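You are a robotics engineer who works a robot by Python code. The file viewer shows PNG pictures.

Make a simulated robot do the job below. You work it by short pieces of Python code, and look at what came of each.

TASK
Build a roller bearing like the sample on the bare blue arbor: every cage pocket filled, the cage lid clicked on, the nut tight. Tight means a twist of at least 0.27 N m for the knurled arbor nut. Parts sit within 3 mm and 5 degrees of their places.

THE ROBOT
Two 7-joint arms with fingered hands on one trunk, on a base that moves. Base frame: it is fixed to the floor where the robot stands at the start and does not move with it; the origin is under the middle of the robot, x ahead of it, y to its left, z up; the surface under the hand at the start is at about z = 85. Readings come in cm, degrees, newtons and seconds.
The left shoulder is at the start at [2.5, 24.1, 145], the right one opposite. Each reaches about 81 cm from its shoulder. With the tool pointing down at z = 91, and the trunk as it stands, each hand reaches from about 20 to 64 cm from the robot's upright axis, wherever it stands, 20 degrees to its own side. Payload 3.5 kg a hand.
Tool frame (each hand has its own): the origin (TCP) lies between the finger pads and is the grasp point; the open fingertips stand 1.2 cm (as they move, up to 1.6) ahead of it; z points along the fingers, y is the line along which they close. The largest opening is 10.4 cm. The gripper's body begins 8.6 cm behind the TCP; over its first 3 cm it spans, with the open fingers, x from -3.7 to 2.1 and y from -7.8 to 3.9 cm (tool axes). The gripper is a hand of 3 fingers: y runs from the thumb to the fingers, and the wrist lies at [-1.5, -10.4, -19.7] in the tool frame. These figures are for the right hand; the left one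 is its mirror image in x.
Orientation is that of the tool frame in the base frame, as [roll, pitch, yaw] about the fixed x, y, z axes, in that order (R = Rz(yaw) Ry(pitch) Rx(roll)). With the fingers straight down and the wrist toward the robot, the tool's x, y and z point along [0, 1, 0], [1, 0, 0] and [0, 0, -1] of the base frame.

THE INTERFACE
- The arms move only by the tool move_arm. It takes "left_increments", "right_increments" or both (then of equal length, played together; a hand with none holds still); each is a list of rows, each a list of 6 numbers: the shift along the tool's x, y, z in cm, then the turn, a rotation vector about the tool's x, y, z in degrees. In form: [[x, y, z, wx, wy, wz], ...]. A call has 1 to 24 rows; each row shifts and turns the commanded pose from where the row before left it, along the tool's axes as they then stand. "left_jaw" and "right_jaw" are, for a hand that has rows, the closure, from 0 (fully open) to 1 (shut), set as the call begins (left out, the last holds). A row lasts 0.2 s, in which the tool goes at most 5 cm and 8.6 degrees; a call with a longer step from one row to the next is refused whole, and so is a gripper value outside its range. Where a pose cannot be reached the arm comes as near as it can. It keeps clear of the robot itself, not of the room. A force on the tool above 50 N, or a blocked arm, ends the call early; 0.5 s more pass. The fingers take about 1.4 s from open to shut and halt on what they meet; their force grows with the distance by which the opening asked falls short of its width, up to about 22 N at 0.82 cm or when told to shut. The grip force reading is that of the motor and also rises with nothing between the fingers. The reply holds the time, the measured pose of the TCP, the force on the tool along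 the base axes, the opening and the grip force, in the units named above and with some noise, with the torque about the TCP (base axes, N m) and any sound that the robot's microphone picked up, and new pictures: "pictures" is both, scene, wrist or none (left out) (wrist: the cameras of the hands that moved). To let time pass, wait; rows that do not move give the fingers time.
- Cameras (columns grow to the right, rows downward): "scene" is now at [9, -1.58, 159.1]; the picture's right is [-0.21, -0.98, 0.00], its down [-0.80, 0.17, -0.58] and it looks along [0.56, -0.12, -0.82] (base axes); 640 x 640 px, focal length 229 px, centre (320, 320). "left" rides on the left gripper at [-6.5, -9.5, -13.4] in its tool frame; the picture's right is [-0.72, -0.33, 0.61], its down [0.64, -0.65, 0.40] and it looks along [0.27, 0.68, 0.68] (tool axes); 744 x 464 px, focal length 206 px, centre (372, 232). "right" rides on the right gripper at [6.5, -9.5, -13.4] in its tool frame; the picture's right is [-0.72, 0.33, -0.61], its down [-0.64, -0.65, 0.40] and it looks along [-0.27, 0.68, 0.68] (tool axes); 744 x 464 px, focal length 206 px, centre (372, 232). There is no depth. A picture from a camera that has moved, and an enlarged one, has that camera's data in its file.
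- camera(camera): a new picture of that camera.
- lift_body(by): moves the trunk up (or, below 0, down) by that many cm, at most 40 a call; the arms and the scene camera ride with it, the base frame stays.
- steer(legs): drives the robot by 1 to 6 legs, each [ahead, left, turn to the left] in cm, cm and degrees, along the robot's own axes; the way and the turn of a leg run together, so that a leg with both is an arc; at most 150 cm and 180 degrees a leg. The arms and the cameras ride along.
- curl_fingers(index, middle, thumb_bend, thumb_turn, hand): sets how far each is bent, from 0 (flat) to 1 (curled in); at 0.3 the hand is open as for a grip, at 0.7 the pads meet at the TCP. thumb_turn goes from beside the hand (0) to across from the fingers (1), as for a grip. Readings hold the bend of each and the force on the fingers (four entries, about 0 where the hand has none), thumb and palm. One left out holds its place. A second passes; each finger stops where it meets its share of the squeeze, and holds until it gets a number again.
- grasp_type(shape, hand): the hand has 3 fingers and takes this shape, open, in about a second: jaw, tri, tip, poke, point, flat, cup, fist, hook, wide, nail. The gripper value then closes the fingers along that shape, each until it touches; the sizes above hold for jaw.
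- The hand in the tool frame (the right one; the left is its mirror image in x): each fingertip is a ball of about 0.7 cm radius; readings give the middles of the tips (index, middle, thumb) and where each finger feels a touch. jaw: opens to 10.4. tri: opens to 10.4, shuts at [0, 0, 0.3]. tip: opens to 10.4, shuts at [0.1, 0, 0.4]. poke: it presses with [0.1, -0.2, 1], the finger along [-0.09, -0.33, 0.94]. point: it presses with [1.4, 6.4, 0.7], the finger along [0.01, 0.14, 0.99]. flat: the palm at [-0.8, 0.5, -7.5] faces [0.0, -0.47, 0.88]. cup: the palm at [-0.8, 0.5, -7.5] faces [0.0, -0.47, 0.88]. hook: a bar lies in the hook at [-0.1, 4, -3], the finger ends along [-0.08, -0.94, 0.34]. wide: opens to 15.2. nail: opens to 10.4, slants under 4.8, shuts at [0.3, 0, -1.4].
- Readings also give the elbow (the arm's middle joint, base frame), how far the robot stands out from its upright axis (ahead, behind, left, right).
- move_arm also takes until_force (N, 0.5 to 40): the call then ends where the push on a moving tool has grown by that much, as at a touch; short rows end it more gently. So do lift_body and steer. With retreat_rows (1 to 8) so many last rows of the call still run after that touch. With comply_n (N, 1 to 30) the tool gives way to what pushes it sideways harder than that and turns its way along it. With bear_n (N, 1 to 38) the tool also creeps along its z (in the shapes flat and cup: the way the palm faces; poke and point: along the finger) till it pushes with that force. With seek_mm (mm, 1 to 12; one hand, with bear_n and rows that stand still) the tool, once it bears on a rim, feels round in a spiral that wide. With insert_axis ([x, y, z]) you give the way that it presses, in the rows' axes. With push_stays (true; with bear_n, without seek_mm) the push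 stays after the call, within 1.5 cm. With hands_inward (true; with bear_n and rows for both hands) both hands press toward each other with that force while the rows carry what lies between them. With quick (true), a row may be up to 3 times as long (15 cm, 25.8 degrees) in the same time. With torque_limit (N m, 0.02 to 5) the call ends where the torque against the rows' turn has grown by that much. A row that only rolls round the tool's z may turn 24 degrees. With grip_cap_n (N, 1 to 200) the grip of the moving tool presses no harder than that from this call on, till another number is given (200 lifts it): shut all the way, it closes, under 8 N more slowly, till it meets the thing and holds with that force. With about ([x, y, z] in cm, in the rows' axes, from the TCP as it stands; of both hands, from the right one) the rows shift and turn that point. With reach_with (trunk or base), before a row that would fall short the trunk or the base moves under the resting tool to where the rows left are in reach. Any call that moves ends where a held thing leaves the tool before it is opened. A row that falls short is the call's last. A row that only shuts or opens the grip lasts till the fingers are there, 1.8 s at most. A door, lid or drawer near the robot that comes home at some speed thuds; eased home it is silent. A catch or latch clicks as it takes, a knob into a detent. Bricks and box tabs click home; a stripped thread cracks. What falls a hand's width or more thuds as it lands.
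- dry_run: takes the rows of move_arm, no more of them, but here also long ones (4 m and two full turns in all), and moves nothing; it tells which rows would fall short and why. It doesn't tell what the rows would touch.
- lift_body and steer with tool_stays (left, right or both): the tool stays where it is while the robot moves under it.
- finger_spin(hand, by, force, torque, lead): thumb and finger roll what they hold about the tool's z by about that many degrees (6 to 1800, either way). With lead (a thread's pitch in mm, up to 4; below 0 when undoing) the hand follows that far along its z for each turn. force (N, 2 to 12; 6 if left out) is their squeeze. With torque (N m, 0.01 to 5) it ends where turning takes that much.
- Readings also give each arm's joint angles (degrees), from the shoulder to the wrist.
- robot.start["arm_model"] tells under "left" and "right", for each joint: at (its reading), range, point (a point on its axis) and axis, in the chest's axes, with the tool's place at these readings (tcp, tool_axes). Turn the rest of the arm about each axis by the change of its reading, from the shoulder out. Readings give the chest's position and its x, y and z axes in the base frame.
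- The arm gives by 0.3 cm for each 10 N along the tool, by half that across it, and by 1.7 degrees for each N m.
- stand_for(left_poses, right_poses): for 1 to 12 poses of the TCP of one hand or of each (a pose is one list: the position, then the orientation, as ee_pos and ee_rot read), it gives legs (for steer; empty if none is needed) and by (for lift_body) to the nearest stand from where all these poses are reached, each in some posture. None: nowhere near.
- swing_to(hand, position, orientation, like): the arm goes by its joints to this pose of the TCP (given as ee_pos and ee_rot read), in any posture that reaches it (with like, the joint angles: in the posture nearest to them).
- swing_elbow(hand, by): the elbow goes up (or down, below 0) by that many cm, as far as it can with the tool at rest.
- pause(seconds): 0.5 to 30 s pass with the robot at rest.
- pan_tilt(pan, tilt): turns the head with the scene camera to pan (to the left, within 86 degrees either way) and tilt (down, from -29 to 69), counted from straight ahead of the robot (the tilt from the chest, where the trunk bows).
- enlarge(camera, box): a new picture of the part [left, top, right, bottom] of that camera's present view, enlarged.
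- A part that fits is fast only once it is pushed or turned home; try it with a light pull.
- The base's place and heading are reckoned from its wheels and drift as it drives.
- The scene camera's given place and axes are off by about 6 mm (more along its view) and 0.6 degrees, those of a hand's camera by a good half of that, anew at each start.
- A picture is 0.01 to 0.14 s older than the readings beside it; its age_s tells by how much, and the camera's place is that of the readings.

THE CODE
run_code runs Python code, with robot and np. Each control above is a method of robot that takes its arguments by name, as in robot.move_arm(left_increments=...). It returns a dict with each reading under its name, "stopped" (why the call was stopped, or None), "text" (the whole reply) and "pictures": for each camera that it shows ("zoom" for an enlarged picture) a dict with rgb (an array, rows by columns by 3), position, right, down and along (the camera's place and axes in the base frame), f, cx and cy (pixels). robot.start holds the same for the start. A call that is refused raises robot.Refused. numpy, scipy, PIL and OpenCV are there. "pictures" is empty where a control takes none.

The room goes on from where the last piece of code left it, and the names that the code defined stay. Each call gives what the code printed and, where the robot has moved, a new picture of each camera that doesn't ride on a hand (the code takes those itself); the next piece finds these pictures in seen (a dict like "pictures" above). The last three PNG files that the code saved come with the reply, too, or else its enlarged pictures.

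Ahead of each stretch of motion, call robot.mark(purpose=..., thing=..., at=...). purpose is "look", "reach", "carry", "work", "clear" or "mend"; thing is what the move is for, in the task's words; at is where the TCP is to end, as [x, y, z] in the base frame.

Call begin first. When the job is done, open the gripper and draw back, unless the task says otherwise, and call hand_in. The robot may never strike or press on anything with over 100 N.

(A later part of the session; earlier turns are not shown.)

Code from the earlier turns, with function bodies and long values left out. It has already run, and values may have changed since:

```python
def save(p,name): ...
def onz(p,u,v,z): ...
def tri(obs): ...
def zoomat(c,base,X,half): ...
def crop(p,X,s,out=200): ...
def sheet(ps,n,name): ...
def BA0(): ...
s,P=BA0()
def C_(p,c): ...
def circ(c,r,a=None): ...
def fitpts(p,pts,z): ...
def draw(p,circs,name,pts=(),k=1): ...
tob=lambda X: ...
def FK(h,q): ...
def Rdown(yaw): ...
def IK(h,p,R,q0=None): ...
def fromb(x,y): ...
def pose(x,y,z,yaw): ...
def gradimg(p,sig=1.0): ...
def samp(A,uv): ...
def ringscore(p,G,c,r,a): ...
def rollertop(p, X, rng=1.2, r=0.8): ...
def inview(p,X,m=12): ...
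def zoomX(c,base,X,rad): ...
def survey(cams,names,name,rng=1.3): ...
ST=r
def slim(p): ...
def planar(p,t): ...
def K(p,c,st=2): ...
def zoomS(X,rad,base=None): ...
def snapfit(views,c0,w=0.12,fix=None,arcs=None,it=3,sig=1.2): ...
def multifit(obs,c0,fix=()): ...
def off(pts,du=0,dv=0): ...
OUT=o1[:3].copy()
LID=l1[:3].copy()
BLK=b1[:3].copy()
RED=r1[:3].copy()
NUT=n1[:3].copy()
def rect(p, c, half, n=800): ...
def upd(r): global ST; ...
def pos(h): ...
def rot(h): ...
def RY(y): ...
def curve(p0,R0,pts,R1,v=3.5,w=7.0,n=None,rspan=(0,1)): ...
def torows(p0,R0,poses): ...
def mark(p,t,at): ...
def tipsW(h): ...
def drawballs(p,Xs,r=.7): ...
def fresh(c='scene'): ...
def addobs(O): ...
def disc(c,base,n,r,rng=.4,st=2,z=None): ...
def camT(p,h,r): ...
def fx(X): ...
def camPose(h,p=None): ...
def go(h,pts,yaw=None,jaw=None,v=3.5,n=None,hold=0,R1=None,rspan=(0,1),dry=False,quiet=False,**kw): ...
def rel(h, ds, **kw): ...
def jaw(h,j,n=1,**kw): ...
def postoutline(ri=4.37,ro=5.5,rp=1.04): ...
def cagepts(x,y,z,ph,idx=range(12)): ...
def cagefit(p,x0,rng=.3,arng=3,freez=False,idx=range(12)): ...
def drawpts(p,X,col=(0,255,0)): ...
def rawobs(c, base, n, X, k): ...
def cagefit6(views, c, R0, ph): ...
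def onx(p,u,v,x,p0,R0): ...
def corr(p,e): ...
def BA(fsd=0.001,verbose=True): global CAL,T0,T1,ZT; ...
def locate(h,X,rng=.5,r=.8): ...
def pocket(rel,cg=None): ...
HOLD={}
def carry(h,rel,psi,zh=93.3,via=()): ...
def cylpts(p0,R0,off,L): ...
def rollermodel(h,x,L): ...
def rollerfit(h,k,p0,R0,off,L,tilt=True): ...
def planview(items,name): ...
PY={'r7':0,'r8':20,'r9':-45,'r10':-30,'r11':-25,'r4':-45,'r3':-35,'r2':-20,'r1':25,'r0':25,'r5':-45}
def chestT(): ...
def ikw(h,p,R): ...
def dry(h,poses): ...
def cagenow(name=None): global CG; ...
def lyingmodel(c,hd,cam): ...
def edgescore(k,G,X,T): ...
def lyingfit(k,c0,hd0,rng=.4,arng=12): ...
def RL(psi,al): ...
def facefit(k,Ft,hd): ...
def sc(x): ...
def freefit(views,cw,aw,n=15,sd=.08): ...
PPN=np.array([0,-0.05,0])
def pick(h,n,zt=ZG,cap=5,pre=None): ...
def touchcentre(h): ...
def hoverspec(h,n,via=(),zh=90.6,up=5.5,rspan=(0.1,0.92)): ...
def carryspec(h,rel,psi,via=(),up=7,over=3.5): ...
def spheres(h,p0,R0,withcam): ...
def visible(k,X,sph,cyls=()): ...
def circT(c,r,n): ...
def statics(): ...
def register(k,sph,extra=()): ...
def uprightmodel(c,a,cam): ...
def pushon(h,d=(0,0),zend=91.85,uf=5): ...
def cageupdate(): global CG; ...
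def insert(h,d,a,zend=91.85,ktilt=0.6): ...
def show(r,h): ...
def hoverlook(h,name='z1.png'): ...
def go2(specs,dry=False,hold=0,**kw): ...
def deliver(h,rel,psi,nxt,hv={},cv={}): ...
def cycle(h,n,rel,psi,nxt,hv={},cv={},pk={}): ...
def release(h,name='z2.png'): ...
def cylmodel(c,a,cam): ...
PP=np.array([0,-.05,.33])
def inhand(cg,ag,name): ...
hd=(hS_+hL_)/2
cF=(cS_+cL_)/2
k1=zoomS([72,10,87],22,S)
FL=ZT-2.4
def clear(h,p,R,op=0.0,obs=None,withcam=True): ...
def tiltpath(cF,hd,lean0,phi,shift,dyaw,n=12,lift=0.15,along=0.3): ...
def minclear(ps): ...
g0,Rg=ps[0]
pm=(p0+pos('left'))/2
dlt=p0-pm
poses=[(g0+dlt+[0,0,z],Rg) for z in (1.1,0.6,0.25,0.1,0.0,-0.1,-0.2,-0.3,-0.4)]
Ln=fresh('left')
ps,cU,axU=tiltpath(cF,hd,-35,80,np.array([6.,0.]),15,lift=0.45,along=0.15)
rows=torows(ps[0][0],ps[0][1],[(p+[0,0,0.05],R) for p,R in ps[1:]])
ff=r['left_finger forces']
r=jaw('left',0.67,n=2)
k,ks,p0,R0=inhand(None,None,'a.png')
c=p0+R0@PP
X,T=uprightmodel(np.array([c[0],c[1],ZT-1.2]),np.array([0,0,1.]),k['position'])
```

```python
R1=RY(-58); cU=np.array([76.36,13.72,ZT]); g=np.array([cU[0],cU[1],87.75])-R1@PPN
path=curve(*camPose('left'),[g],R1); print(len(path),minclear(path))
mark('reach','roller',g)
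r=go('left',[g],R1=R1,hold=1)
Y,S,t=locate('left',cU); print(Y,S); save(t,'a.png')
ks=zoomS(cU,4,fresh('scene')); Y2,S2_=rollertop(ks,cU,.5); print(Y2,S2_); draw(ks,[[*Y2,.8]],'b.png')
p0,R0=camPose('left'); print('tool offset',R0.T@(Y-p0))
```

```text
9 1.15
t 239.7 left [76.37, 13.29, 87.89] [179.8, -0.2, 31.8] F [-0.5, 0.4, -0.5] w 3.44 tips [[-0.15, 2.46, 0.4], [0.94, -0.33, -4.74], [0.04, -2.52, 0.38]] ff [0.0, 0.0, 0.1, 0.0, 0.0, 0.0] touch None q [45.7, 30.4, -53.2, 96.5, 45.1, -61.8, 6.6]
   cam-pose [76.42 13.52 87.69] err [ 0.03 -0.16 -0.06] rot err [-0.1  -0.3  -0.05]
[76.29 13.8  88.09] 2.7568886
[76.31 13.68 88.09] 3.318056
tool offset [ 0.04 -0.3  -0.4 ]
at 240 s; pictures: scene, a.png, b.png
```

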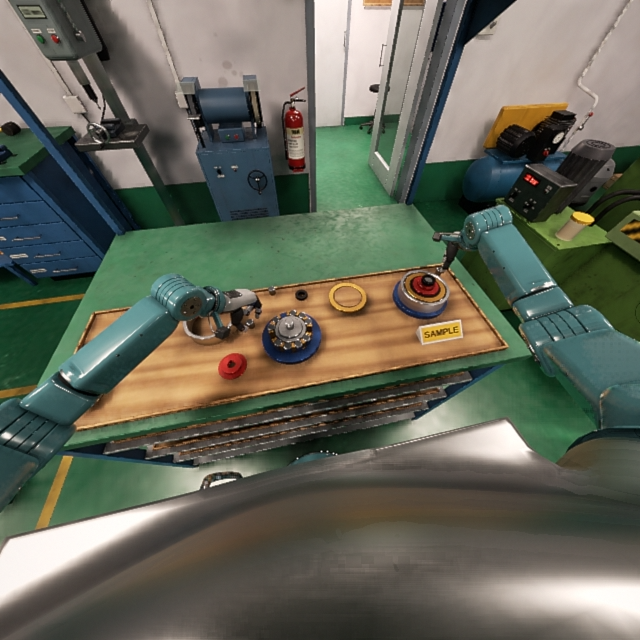

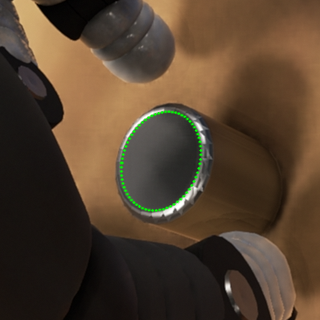

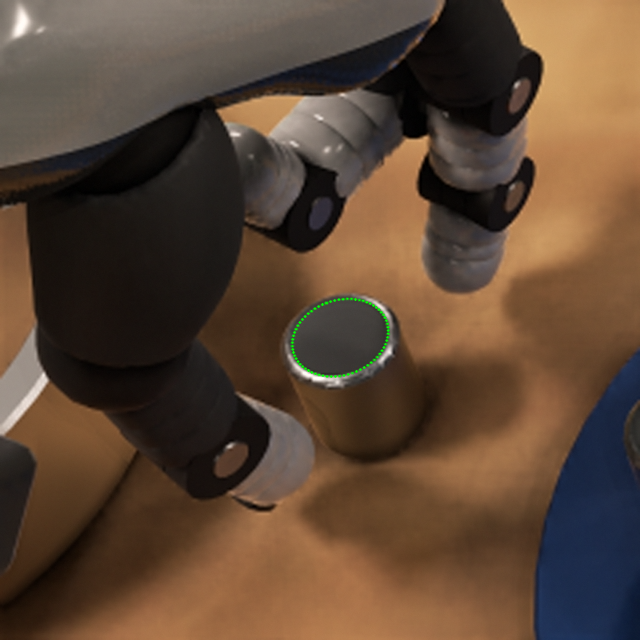

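```python
r=upd(robot.move_arm(left_increments=[[0.06,-0.2,0.12,0,0,0],[0.]*6],left_jaw=1.0,grip_cap_n=4)); show(r,'left')
z=(camPose('left')[0][2]+pos('left')[2])/2; HOLD['left']=dict(L=z-(ZT-2.4)); print(HOLD['left'])
ff=r['left_finger forces']; ft=r['left_fingertips']
if ff[0]>2 and ff[4]>2 and abs(ft[0][1]-ft[2][1]-3.05)<0.35:
    print(deliver('left',15,-50,None,cv=dict(up=7,over=2.5)))
```

```text
t 240.5 left [76.26, 13.61, 87.73] [179.8, -0.2, 31.8] F [1.4, -0.1, 0.1] w 2.11 tips [[-0.06, 1.63, 0.41], [0.94, -0.33, -4.74], [0.02, -1.84, 0.34]] ff [0.2, 0.0, 0.1, 0.0, 0.1, 0.1] touch None q [45.3, 30.7, -53.1, 96.7, 45.1, -61.5, 6.5]
{'L': np.float64(2.000824777903148)}
at 241 s; pictures: scene
```

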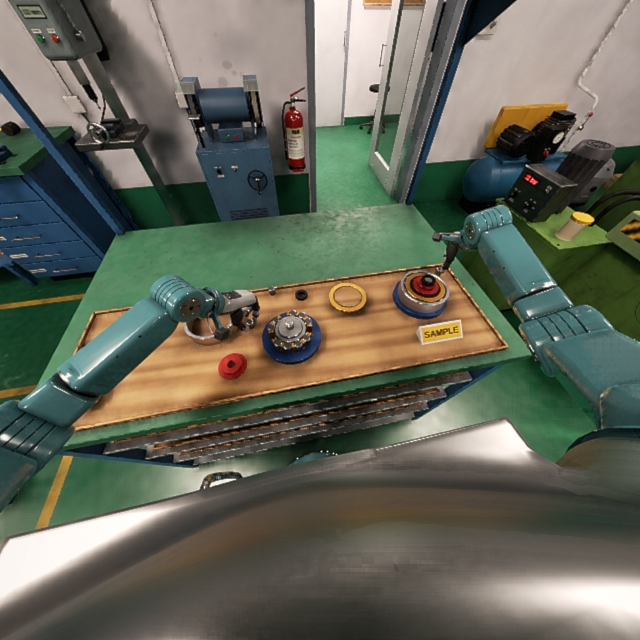

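```python
r=jaw('left',1.0,n=2,grip_cap_n=4)
ff=r['left_finger forces']; ft=r['left_fingertips']
if ff[0]>2 and ff[4]>2 and abs(ft[0][1]-ft[2][1]-3.05)<0.35:
    print(deliver('left',15,-50,None,cv=dict(up=7,over=2.5)))
```

```text
t 241.4 left [76.26, 13.59, 87.76] [179.8, -0.1, 31.8] F [0.4, -0.3, 0.9] w 1.31 tips [[-0.17, 1.33, 0.34], [0.87, -0.31, -5.2], [0.0, -1.82, 0.32]] ff [4.1, 0.0, 0.0, 0.0, 3.8, 0.1] touch [[0.09, 0.8, 0.42], None, [0.05, -1.2, 0.39]] q [45.4, 30.7, -53.1, 96.7, 45.1, -61.5, 6.5]
t 243.2 left [72.87, 4.67, 92.93] [-179.8, -0.1, 24.3] F [-0.2, 0.3, -1.0] w 1.45 tips [[-0.12, 1.34, 0.47], [0.92, -0.26, -5.46], [0.0, -1.82, 0.32]] ff [4.0, 0.0, 0.0, 0.0, 4.1, 0.0] touch [[0.03, 0.78, 0.47], None, [-0.01, -1.13, 0.29]] q [54.2, 18.9, -57.5, 95.2, 45.7, -69.8, 9.0]
   cam-pose [72.85  4.9  92.98] err [-0.05  0.06  0.03] rot err [ 0.21  0.1  -0.01]
cage [67.77  5.04 90.5  14.32  5.51] [1, 2, 3, 4, 5, 6, 7, 8, 9, 10, 11]
reg [0.06 0.11 0.  ] 3.59 236 | fit [ 0.1   0.01  0.07  0.02 -0.03] 9.75 [57, 66] axis [ 0.02 -0.04  1.  ] | to pocket [ 0.02 -0.01 -0.55] raw [-0.   -0.02 -0.55]
insert: z 92.12 F [-1.8, -1.9, 3.0] stopped  ff [5.4, 0.0, 0.0, 0.0, 4.4, 0.1]
reg [-0.05 -0.07  0.  ] 3.44 215 | fit [ 0.14  0.05  0.05 -0.04 -0.1 ] 9.27 [59, 70] axis [-0.05 -0.08  1.  ] | to pocket [-0.07  0.08  0.29] raw [-0.16 -0.01  0.29]
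push: z 92.03 F [-2.9, -3.7, 4.3] stopped  ff [6.5, 0.1, 0.1, 0.1, 4.1, 0.0]
open 3.44 [0.0, 0.1, 0.1, 0.0, 0.1, 0.1]
seat [-0.08  0.04 -0.08] 3.15
True
at 248 s; pictures: scene, z1.png, z2.png
```

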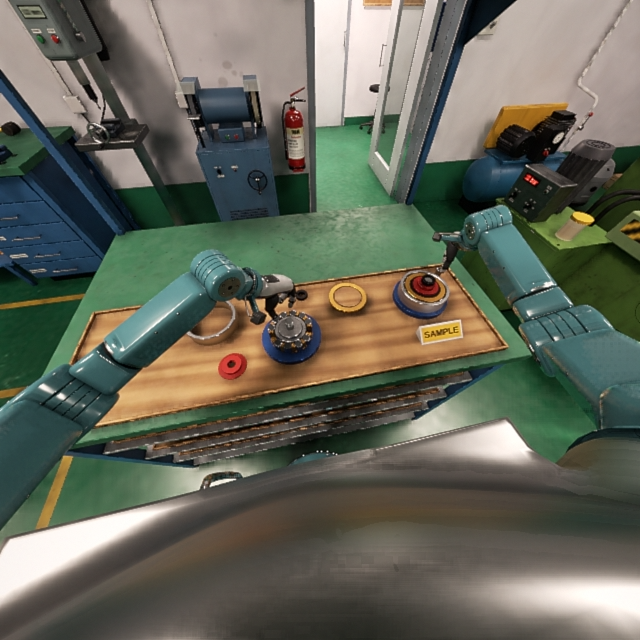

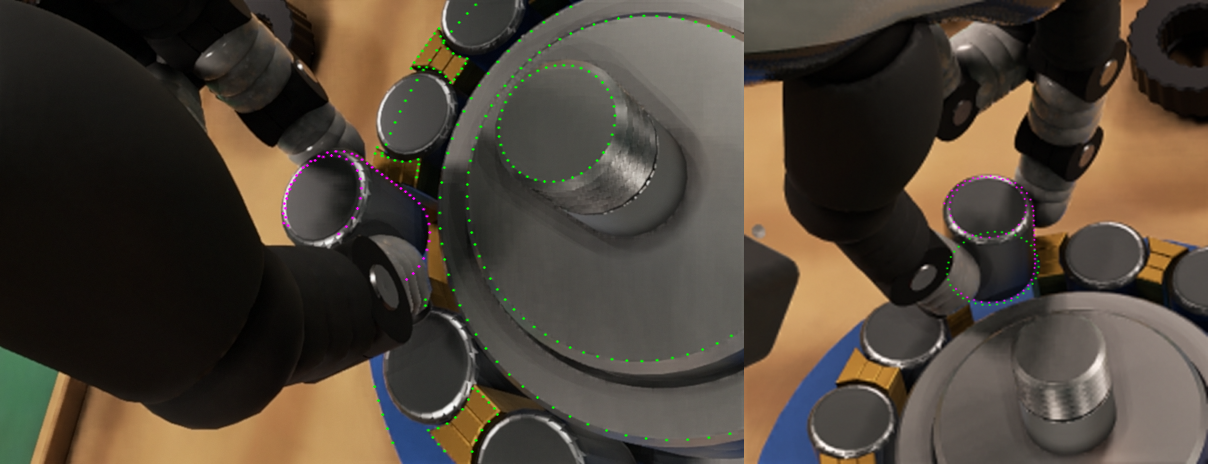

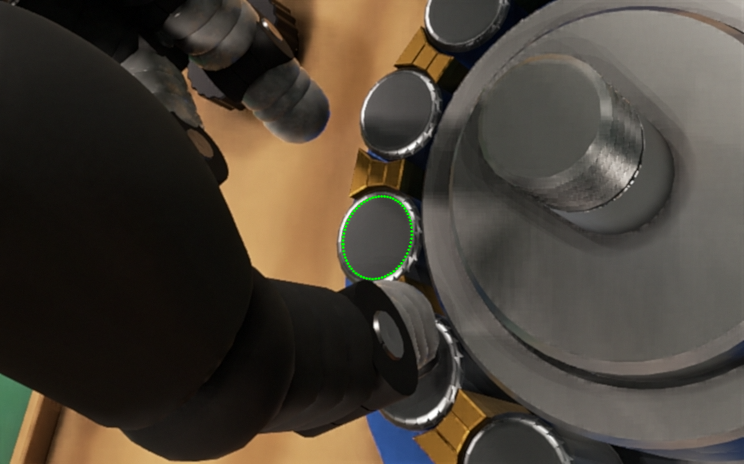

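```python
S=fresh('scene'); ks=zoomS([85.2,4.2,87],6,S)
t=rect(ks,[85.24,4.17,86.6],5,640); draw(t,[[85.24,4.17,86.6,1.0],[85.24,4.17,86.6,2.0],[85.24,4.17,86.6,3.0]],'a.png')
Y,Sc=rollertop(ks,P['r5'],.5); print(Y,Sc); draw(ks,[[*Y,.8],[Y[0],Y[1],FL,1.0]],'b.png')
```

```text
[85.65  4.31 88.09] -0.2895478
at 248 s; pictures: a.png, b.png
```

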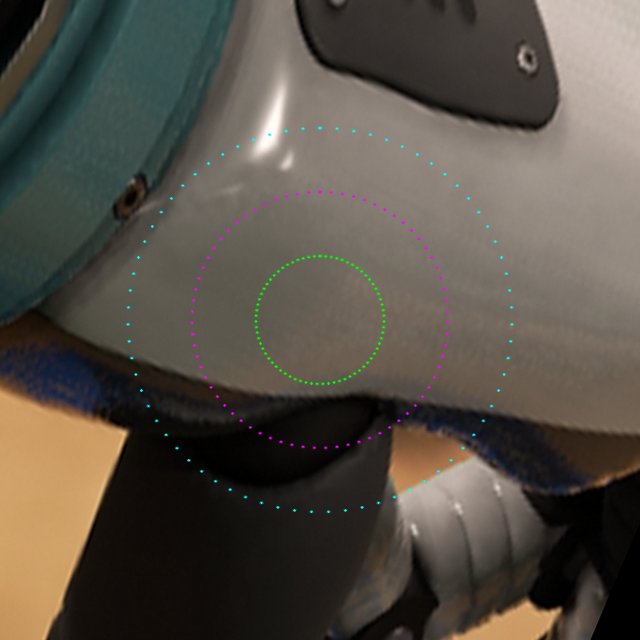

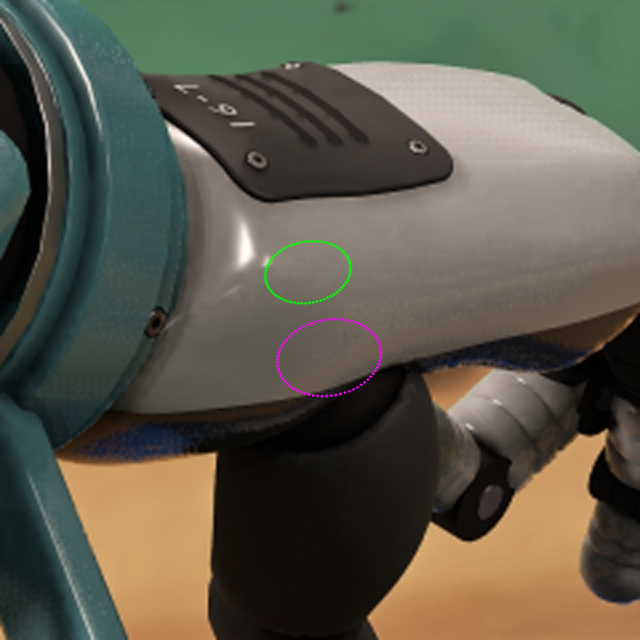

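```python
t=rect(k1,[85.24,4.17,86.6],5,640); draw(t,[[85.24,4.17,86.6,1.0],[85.24,4.17,86.6,2.0],[85.24,4.17,86.6,3.0]],'a.png')
for y in (-45,-60,-75,-90): print(y,dry('left',[([85.24,4.17,92],RY(y)),([85.24,4.17,87.7],RY(y))]).split('\n')[0])
```

```text
-45 every row is in reach
-60 every row is in reach
-75 every row is in reach
-90 left hand would fall short: row 2 (row 2: the arm is stretched; short by 2.5 cm and 0.0 degrees; the last pose is in reach with the trunk moved by -10.0 cm; with reach_with the robot looks for a place from which the rows are in reach)
at 248 s; pictures: scene, a.png
```

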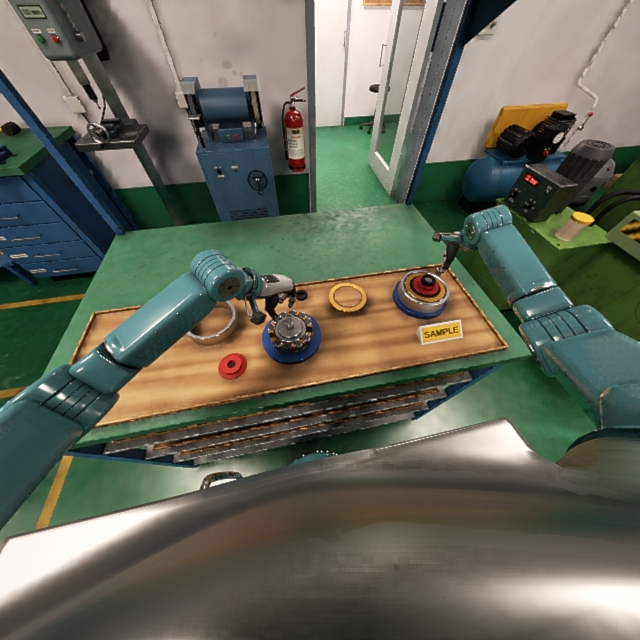

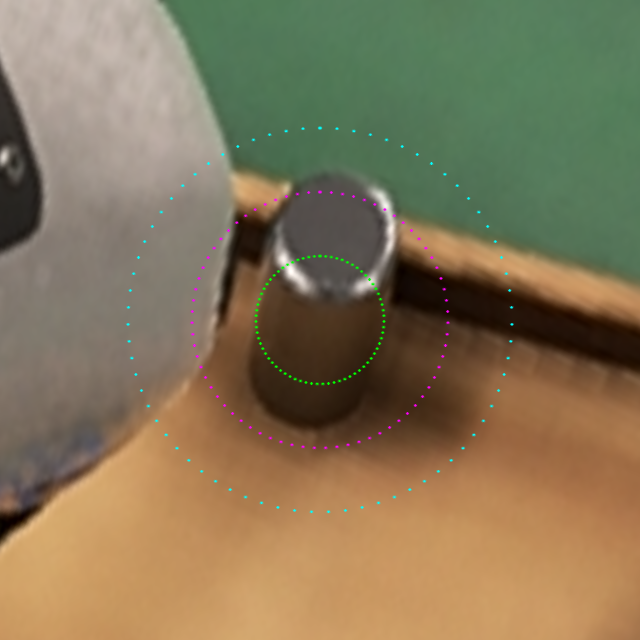

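```python
print(dry('left',[([85.24,4.17,92],RY(-81)),([85.24,4.17,87.6],RY(-81))]).split('\n')[0])
PY['r5']=-78
mark('reach','roller',[*P['r5'][:2],87.75])
sp=hoverspec('left','r5',zh=90.2,up=3.5); sp['jaw']=0.72; sp['pts'][-2]=sp['pts'][-1]+[0,0,3.5]
r=go2({'left':sp},hold=1)
Y,S,t=locate('left',P['r5']); print(Y-P['r5'],S); save(t,'a.png')
b=fresh('left'); k=K(zoomX('left',b,P['r5'],5),'left'); save(k,'b.png')
```

```text
every row is in reach
t 249.8 left [85.52, 4.24, 89.81] [-179.9, 0.1, 12.3] F [0.1, -0.2, 0.5] w 2.81 tips [[0.02, 2.19, 0.32], [0.94, -0.4, -4.68], [-0.03, -2.35, 0.28]] ff [0.0, 0.0, 0.1, 0.0, 0.1, 0.1] touch None q [67.8, 3.5, -51.6, 38.9, 69.8, -59.5, -43.0]
   cam-pose [85.54  4.28 89.77] err [ 0.29  0.17 -0.43] rot err [0.11 0.15 0.41]
[-0.01  0.03  0.  ] 2.6866584
at 250 s; pictures: scene, a.png, b.png
```

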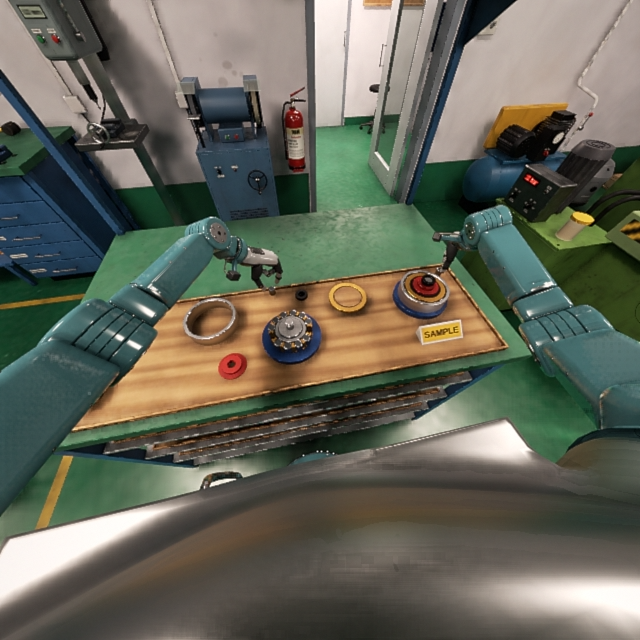

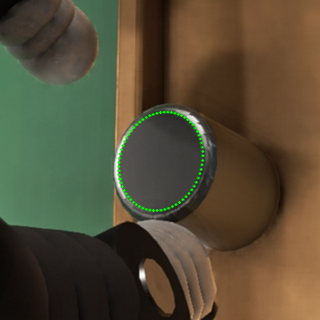

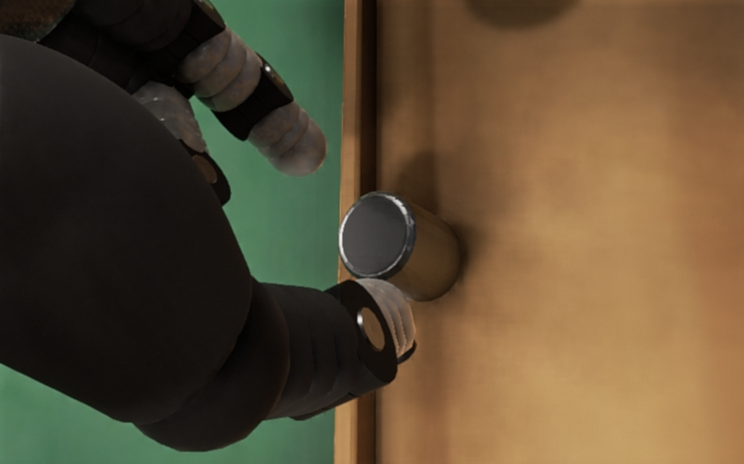

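```python
R1=RY(-78); g=np.array([Y[0],Y[1],87.78])-R1@np.array([-0.04,-0.02,0])
r=go('left',[g+[0,0,1.3],g],R1=R1,v=1.2,until_force=3)
b=fresh('left'); p0,R0=camPose('left',b); k=K(zoomX('left',b,P['r5'],2.5),'left'); Y,S=rollertop(k,P['r5'],.5); print(Y,S,'tool offset',R0.T@(Y-p0)); draw(k,[[*Y,.8]],'a.png')
ks=zoomS(P['r5'],4,fresh('scene')); Y2,S2_=rollertop(ks,P['r5'],.5); print(Y2,S2_,R0.T@(Y2-p0)); draw(ks,[[*Y2,.8]],'b.png')
```

```text
t 251.4 left [85.27, 4.14, 88.0] [-179.9, 0.0, 11.9] F [-0.5, -0.8, -0.1] w 2.81 tips [[0.02, 2.19, 0.32], [0.94, -0.4, -4.68], [-0.03, -2.35, 0.28]] ff [0.6, 0.0, 0.0, 0.0, 0.1, 0.1] touch [[0.28, 2.3, 1.25], None, None] q [66.6, 2.3, -51.3, 36.3, 69.9, -57.7, -45.7]
   > stopped in row 3 (left hand): the force on the tool changed by as much as was asked; the commanded pose now lies on the row's line, as far along as the tool got
   cam-pose [85.24  4.23 87.83] err [-0.03  0.04  0.05] rot err [0.08 0.12 0.01]
[85.18  4.37 88.09] 3.0011773 tool offset [-0.03 -0.15 -0.26]
[85.19  4.23 88.09] 2.882541 [-0.05 -0.01 -0.26]
at 251 s; pictures: scene, a.png, b.png
```

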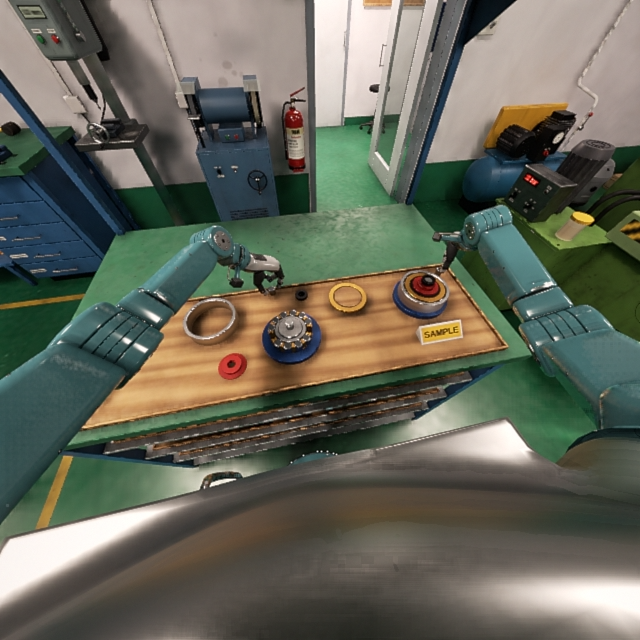

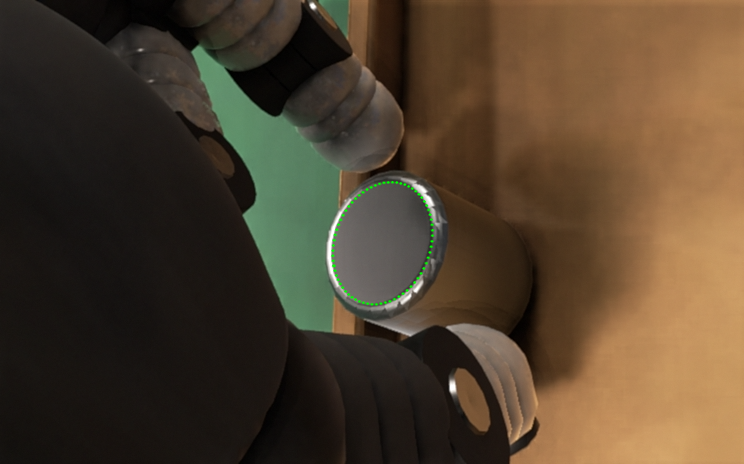

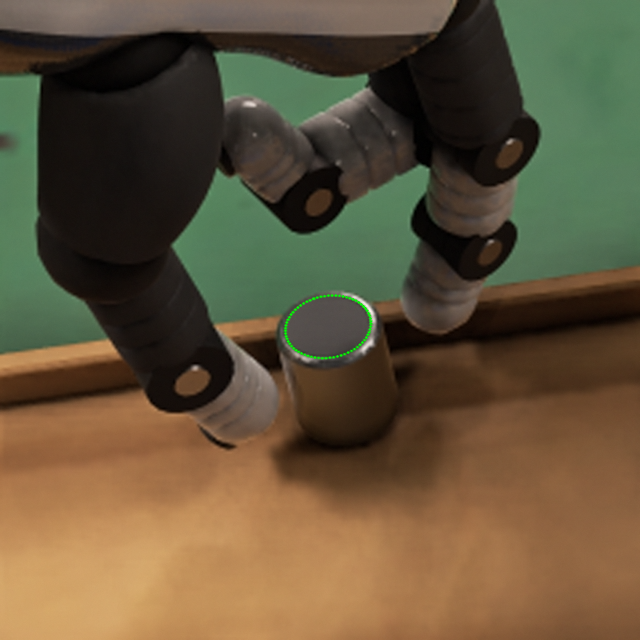

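```python
r=upd(robot.move_arm(left_increments=[[0,-0.03,0.08,0,0,0],[0,0,0.12,0,0,0]],left_jaw=1.0,grip_cap_n=4))
r=jaw('left',1.0,n=2,grip_cap_n=4)
z=np.mean([camPose('left')[0][2],pos('left')[2]]); HOLD['left']=dict(L=z-(ZT-2.4)); print(HOLD['left'])
ff=r['left_finger forces']; ft=r['left_fingertips']
if ff[0]>2 and ff[4]>2 and abs(ft[0][1]-ft[2][1]-3.05)<0.35:
    print(deliver('left',105,-2,None,cv=dict(up=7.5,over=4)))
```

```text
t 253.4 left [85.38, 4.02, 87.83] [-179.9, 0.0, 11.9] F [-0.5, 0.2, 1.9] w 1.48 tips [[-0.12, 1.43, 0.47], [0.95, -0.24, -5.45], [0.0, -1.63, 0.35]] ff [3.7, 0.0, 0.0, 0.1, 4.3, 0.0] touch [[-0.03, 0.88, 0.41], None, [-0.01, -1.0, 0.33]] q [66.6, 2.2, -51.3, 35.8, 69.9, -57.5, -46.1]
{'L': np.float64(2.081436121326817)}
t 256.7 left [67.94, 10.28, 93.05] [180.0, 0.0, 72.4] F [0.8, -0.2, -0.5] w 1.61 tips [[-0.07, 1.5, 0.44], [0.95, -0.24, -5.45], [0.0, -1.63, 0.35]] ff [4.1, 0.1, 0.0, 0.1, 4.0, 0.0] touch [[-0.06, 1.07, 0.38], None, [-0.02, -1.08, 0.26]] q [44.8, 18.4, -61.4, 117.2, 11.6, -100.5, 62.9]
   cam-pose [67.86 10.32 93.01] err [-0.06  0.29 -0.02] rot err [ 0.05 -0.02 -0.05]
cage [67.78  5.08 90.5  14.76  5.49] [4, 5, 9, 10]
reg [0.05 0.04 0.  ] 4.13 208 | fit [0.04 0.04 0.03 0.   0.01] 6.53 [59, 19] axis [0.   0.01 1.  ] | to pocket [ 0.   -0.26 -0.46] raw [-0.   -0.26 -0.46]
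insert: z 91.89 F [0.0, -0.7, 0.0] stopped  ff [3.4, 0.0, 0.0, 0.0, 3.6, 0.1]
open 3.32 [0.0, 0.1, 0.0, 0.1, 0.0, 0.0]
seat [ 0.03 -0.02 -0.08] 3.41
True
at 260 s; pictures: scene, z1.png, z2.png
```

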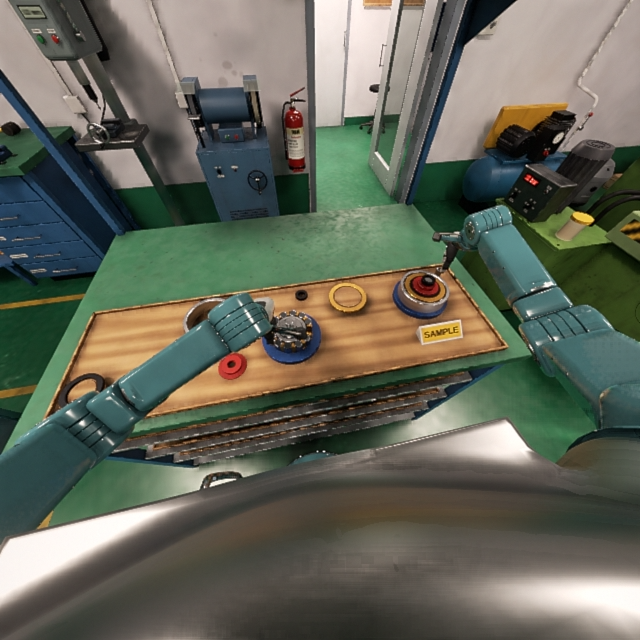

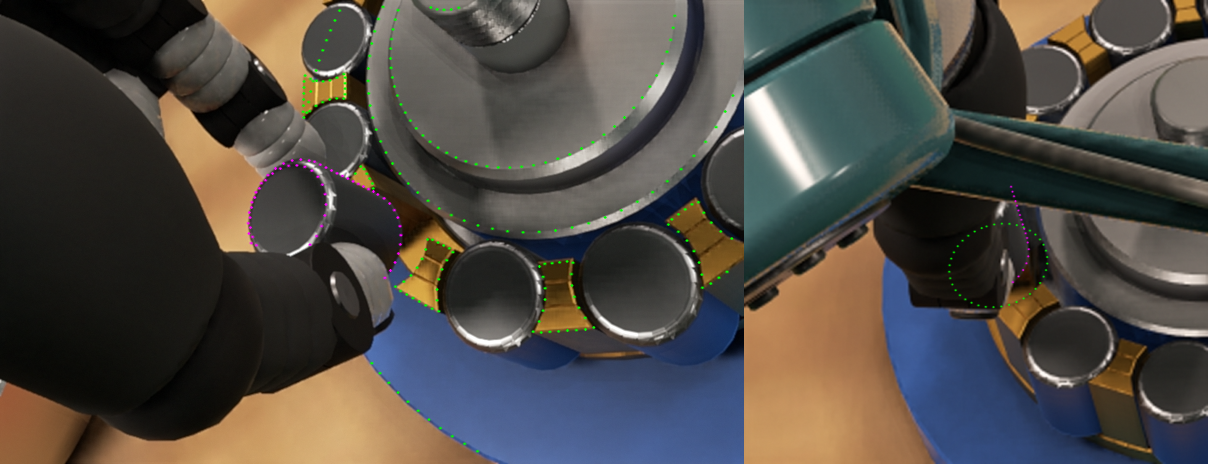

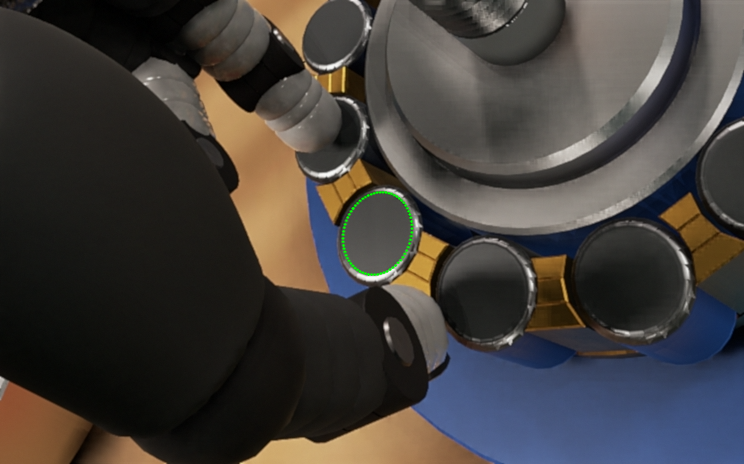

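```python
S=fresh('scene')
print(BLK,fx(BLK),LID,fx(LID),OUT,fx(OUT),RED,fx(RED),NUT,fx(NUT))
kb=zoomS(fx(BLK),7.5,S); kl=zoomS(fx(LID),7.5,S); kss=zoomS([63.2,-34.8,91],9,S)
save(kb,'a.png'); save(kl,'b.png'); save(kss,'c.png')
```

```text
[75.01 52.93 88.2 ] [75.28 52.93 88.  ] [ 71.88 -14.61  88.09] [ 72.15 -14.78  87.89] [81.46 22.88 89.52] [81.74 22.8  89.32] [66.79 21.49 87.12] [67.05 21.42 86.91] [79.6  -3.09 87.31] [79.88 -3.24 87.11]
at 260 s; pictures: a.png, b.png, c.png
```

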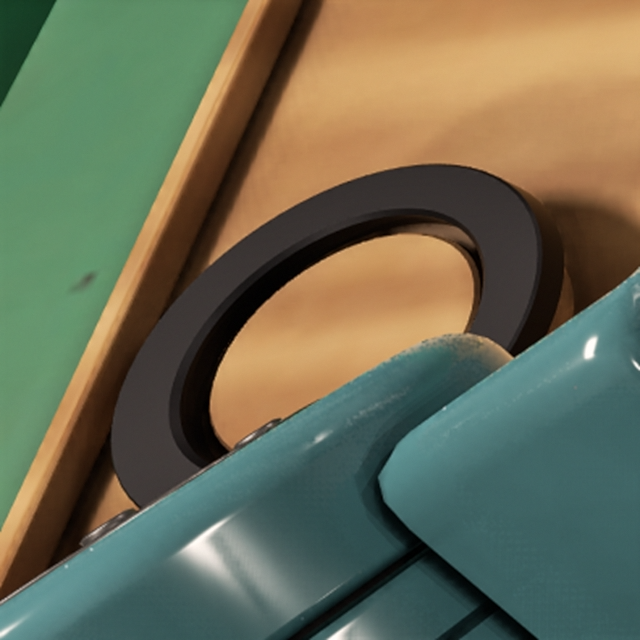

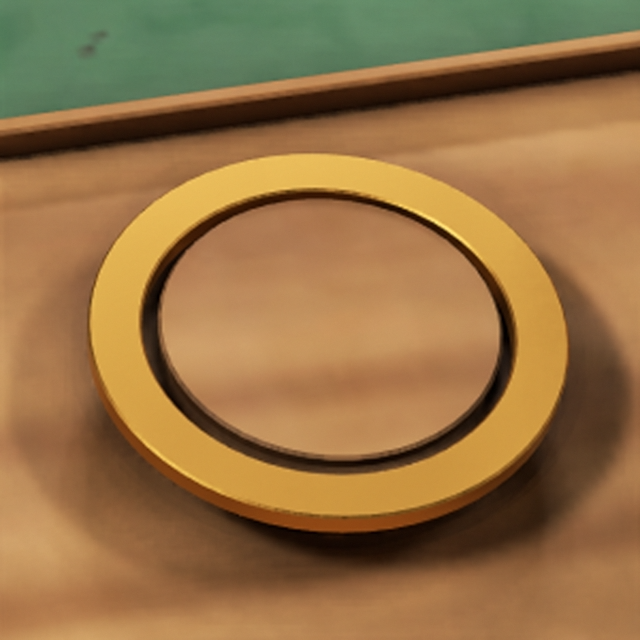

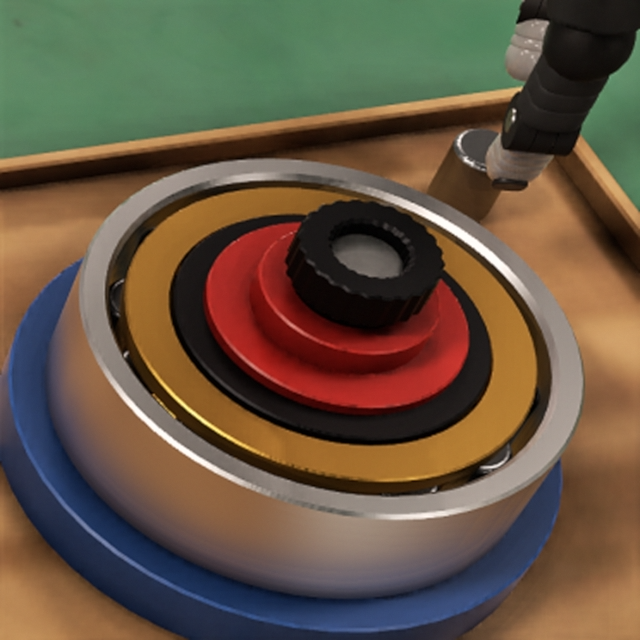

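```python
BK=fx(BLK)
pl=camPose('left')[0]
nxt=dict(pts=[pl+[0,0,7],BK+[0,0,11],BK+[0,0,5.5]],R1=RY(-15),rspan=(0.1,0.92))
print(dry('left',[(pl+[0,0,5],RY(-17)),(BK+[0,0,5],RY(-15)),(BK,RY(-15))]).split('\n')[0])
ok=cycle('right','r9',-105,-10,nxt,cv=dict(up=10,via=[[68,-32,99]],over=4),pk=dict(zt=87.64,cap=4.5)); print(ok)
```

```text
every row is in reach
seen r9 [0.02 0.1  0.  ] 3.19
   cam-pose [ 68.54 -47.48  87.6 ] err [ 0.02 -0.05 -0.04] rot err [ 0.26  0.14 -0.14]
t 262.4 right [68.59, -47.51, 87.56] [-179.9, 0.0, 39.9] F [0.1, 0.3, 1.2] w 1.2 tips [[-0.03, 1.4, 0.45], [-0.78, -0.28, -5.34], [-0.04, -1.51, 0.27]] ff [5.5, 0.1, 0.1, 0.0, 5.8, 0.0] touch [[0.15, 0.96, 0.5], None, [0.07, -1.06, 0.31]] q [43.5, 38.4, -18.4, 60.6, 21.9, -62.5, 33.7]
L 1.8825646326889256
t 267.2 right [65.03, 0.68, 92.61] [179.9, 0.2, 64.8] F [0.0, -0.3, 0.2] w 1.16 tips [[-0.03, 1.4, 0.45], [-0.8, -0.27, -5.44], [-0.04, -1.51, 0.27]] ff [5.6, 0.0, 0.0, 0.1, 5.5, 0.0] touch [[0.06, 1.07, 0.49], None, [0.03, -1.01, 0.26]] q [36.3, 11.9, -54.0, 116.3, -1.4, -108.2, 62.3]
   cam-pose [65.05  0.59 92.57] err [-0.27 -0.23 -0.26] rot err [-0.13  0.01  0.04]
t 267.2 left [75.17, 52.75, 93.67] [179.7, 0.1, 75.2] F [0.2, -0.3, -0.1] w 3.32 tips [[0.01, 2.33, 0.4], [0.89, -0.39, -4.64], [0.01, -2.57, 0.24]] ff [0.0, 0.0, 0.0, 0.0, 0.0, 0.0] touch None q [12.0, 103.0, -41.3, 115.1, 52.3, -21.6, 50.2]
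   cam-pose [75.12 52.92 93.57] err [-0.16 -0.01  0.07] rot err [-0.24 -0.22  0.22]
reg [-0.07 -0.09  0.  ] 4.62 225 | fit [-0.01  0.13  0.01 -0.01  0.  ] 5.17 [57, 0] axis [-0.01  0.01  1.  ] | to pocket [ 0.2   0.05 -0.2 ] raw [ 0.2   0.03 -0.2 ]
insert: z 91.97 F [2.0, -2.1, 0.7] stopped  ff [6.4, 0.1, 0.1, 0.0, 4.6, 0.0]
open 3.38 [0.0, 0.0, 0.0, 0.0, 0.1, 0.0]
seat [ 0.01 -0.03 -0.08] 3.08
True
at 270 s; pictures: scene, z1.png, z2.png
```

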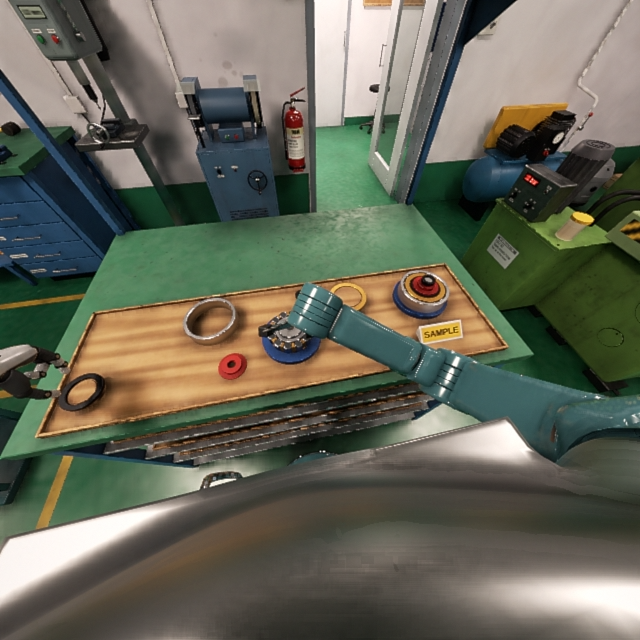

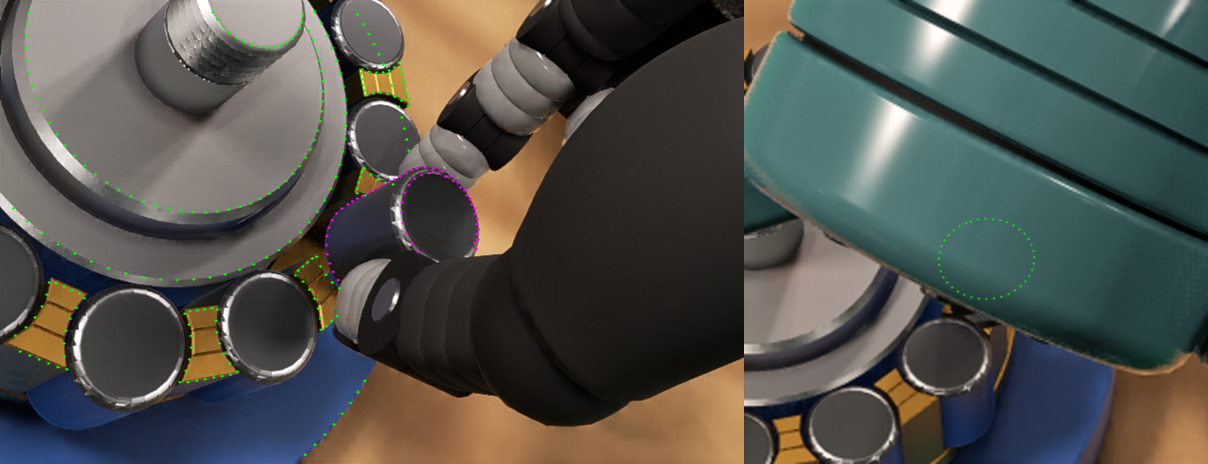

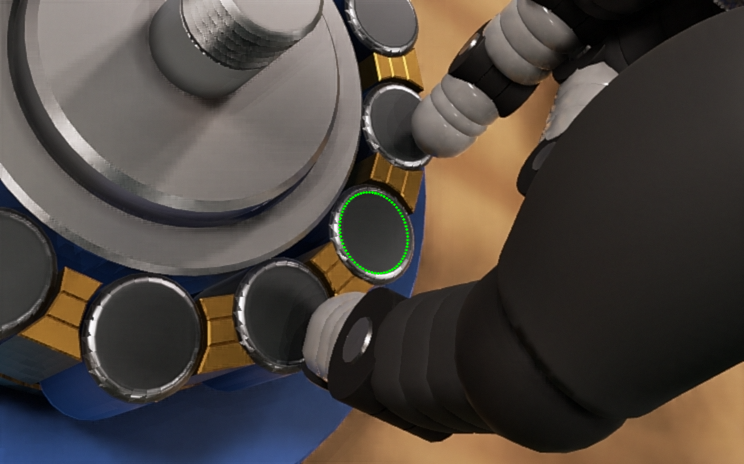

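```python
mark('reach','black ring',[BK[0],BK[1],88.1])
r=upd(robot.grasp_type(shape='jaw',hand='left')); show(r,'left')
b=fresh('left'); k=K(zoomX('left',b,BK,6.5),'left'); ks=zoomS(BK,6.5,fresh('scene'))
for rr in (4.2,3.12):
    f=snapfit([k,ks],[*BK,rr],w=0.15); print(f)
draw(k,[[*BK,4.27],[*BK,3.03]],'a.png'); draw(ks,[[*BK,4.27],[*BK,3.03]],'b.png')
```

```text
t 271.2 left [75.17, 52.74, 93.69] [179.7, 0.1, 75.2] F [-0.3, 0.1, 0.4] w 9.67 tips [[-0.61, 5.65, 0.31], [1.12, 5.66, 0.39], [-0.04, -5.79, 0.18]] ff [0.0, 0.1, 0.1, 0.0, 0.0, 0.0] touch None q [12.0, 103.0, -41.3, 115.1, 52.3, -21.6, 50.3]
[ 74.99  52.89  88.09   4.2    0.03 143.  ]
[ 75.29  53.03  87.89   3.04   0.02 127.  ]
at 271 s; pictures: scene, a.png, b.png
```

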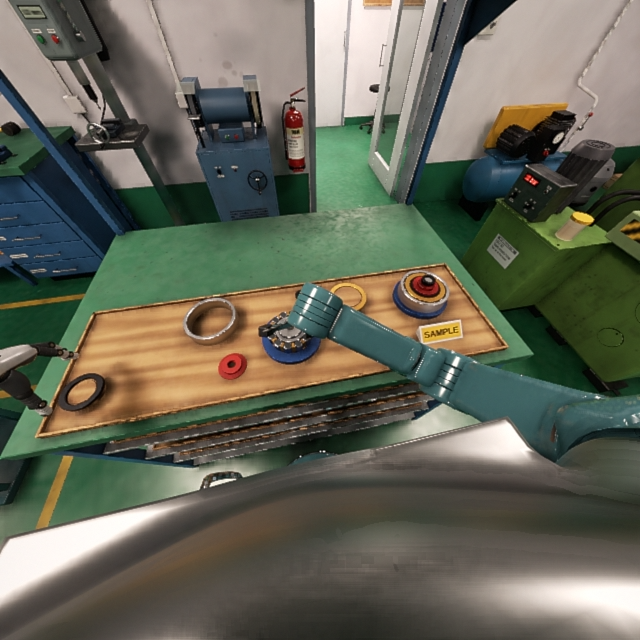

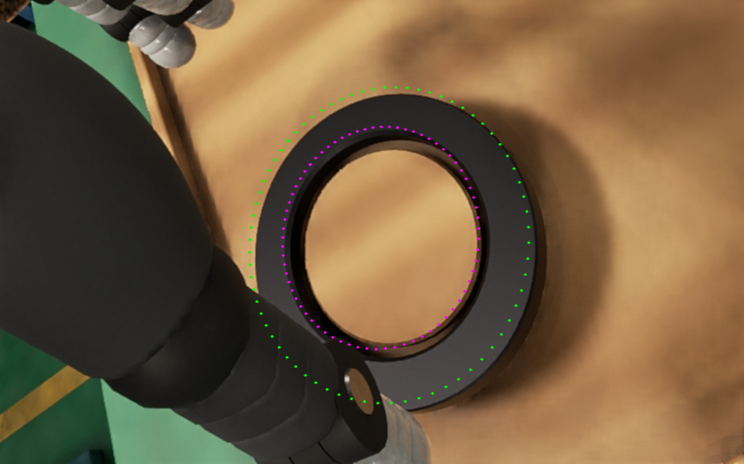

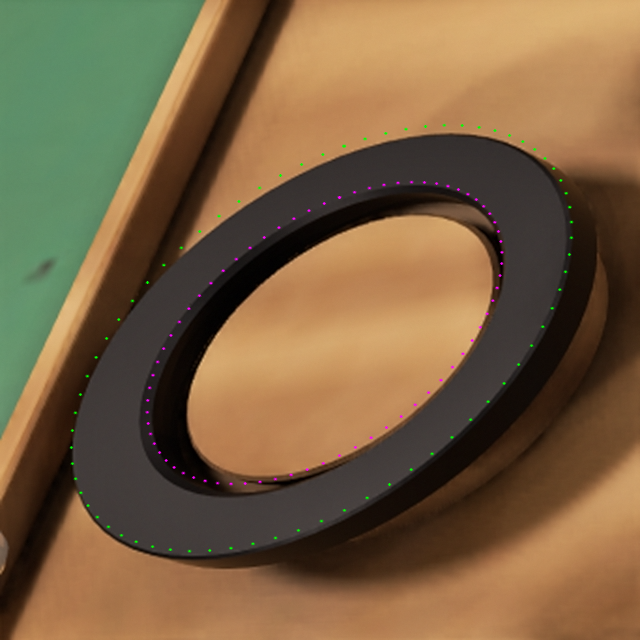

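```python
f=snapfit([k,ks],[75.0,52.89,88.05,4.2],w=0.15,arcs=(75,285)); print('top far arc',f)
f2=snapfit([k,ks],f[:4],w=0.08); print('top all',f2)
for z0 in (87.3,87.45,87.6):
    print('bottom',snapfit([k],[f2[0],f2[1],z0,f2[3]],w=0.1,fix=[0,1,3],arcs=(-60,60)),snapfit([ks],[f2[0],f2[1],z0,f2[3]],w=0.1,fix=[0,1,3],arcs=(-60,60)))
for v in (k,ks): print(snapfit([v],f2[:4],w=0.1,fix=[2]))
cs=[f2[:4],[f2[0],f2[1],f2[2]-0.6,f2[3]],[*f2[:3],3.03]]
draw(k,cs,'a.png'); draw(ks,cs,'b.png')
```

```text
top far arc [ 75.08  52.95  87.96   4.24   0.02 104.  ]
top all [ 74.99  52.92  88.03   4.21   0.02 122.  ]
bottom [74.99 52.92 87.13  4.21  0.01 46.  ] [74.99 52.92 87.31  4.21  0.02 48.  ]
bottom [74.99 52.92 87.81  4.21  0.01 40.  ] [74.99 52.92 87.32  4.21  0.02 43.  ]
bottom [74.99 52.92 88.    4.21  0.01 40.  ] [74.99 52.92 87.32  4.21  0.02 41.  ]
[74.98 52.93 88.03  4.21  0.01 69.  ]
[75.09 52.93 88.03  4.2   0.01 76.  ]
at 271 s; pictures: a.png, b.png
```

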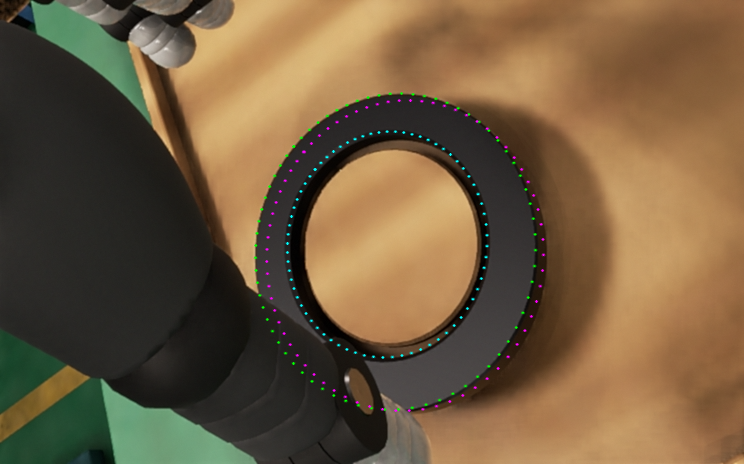

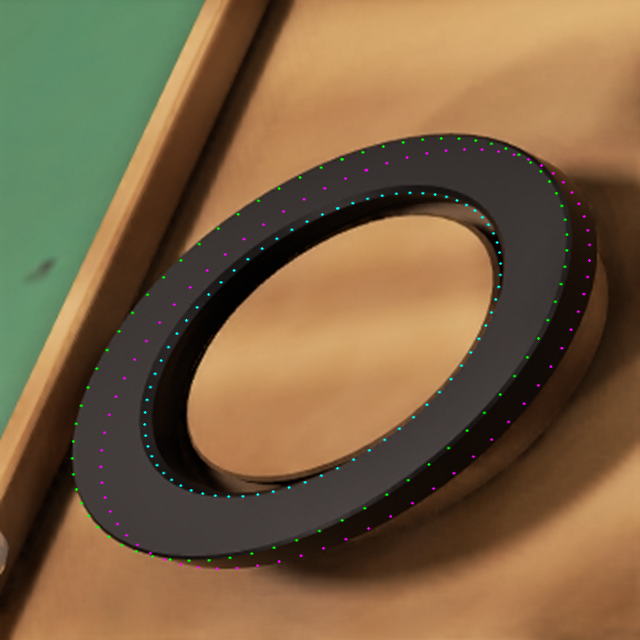

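```python
BK=np.array([75.01,52.93,88.0]); R1=RY(-15); g=np.array([BK[0],BK[1],88.05])-R1@[0.1,-0.05,0]
r=go('left',[g+[0,0,2.5],g],R1=R1,v=1.8,until_force=4,hold=1)
def ringlook(h,C,r0,rad=6.5,names=('a.png','b.png'),th_=0.6,arcs=None):
    b=fresh(h); p0,R0=camPose(h,b); k=K(zoomX(h,b,C,rad),h); ks=zoomS(C,rad+1,fresh('scene'))
    f=snapfit([k],[*C,r0],w=0.2,fix=[2,3],arcs=arcs); f=snapfit([k],f[:4],w=0.1,fix=[3],arcs=arcs)
    print('hand cam fit',f,'in tool',R0.T@(f[:3]-p0))
    f2=snapfit([ks],[*C,r0],w=0.2,fix=[2,3]); print('scene fit',f2,'in tool',R0.T@(f2[:3]-p0))
    tips=[p0+R0@t for t in ST[h+'_fingertips']]; print('tips',np.array(tips))
    draw(k,[f[:4],[f[0],f[1],f[2]-th_,f[3]]],names[0],tips); draw(ks,[f2[:4]],names[1],tips)
    return k,ks,f,f2,p0,R0
k,ks,f,f2,p0,R0=ringlook('left',BK,4.21)
```

```text
t 274.3 left [75.2, 52.78, 88.18] [180.0, -0.3, 74.7] F [0.1, -0.4, 0.2] w 10.23 tips [[-0.55, 5.78, 0.28], [1.11, 5.8, 0.4], [0.05, -5.86, 0.18]] ff [0.1, 0.1, 0.1, 0.0, 0.0, 0.0] touch None q [11.2, 93.6, -43.6, 109.6, 43.4, -22.4, 51.4]
   cam-pose [75.16 52.88 88.24] err [0.12 0.06 0.19] rot err [ 0.3   0.06 -0.15]
hand cam fit [75.08 52.83 88.15  4.21  0.01 48.  ] in tool [-0.07 -0.06  0.08]
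scene fit [75.12 52.95 88.    4.21  0.02 76.  ] in tool [ 0.06 -0.05  0.24]
tips [[80.59 50.84 87.94]
 [81.04 52.44 87.83]
 [69.51 54.46 88.07]]
at 274 s; pictures: scene, a.png, b.png
```

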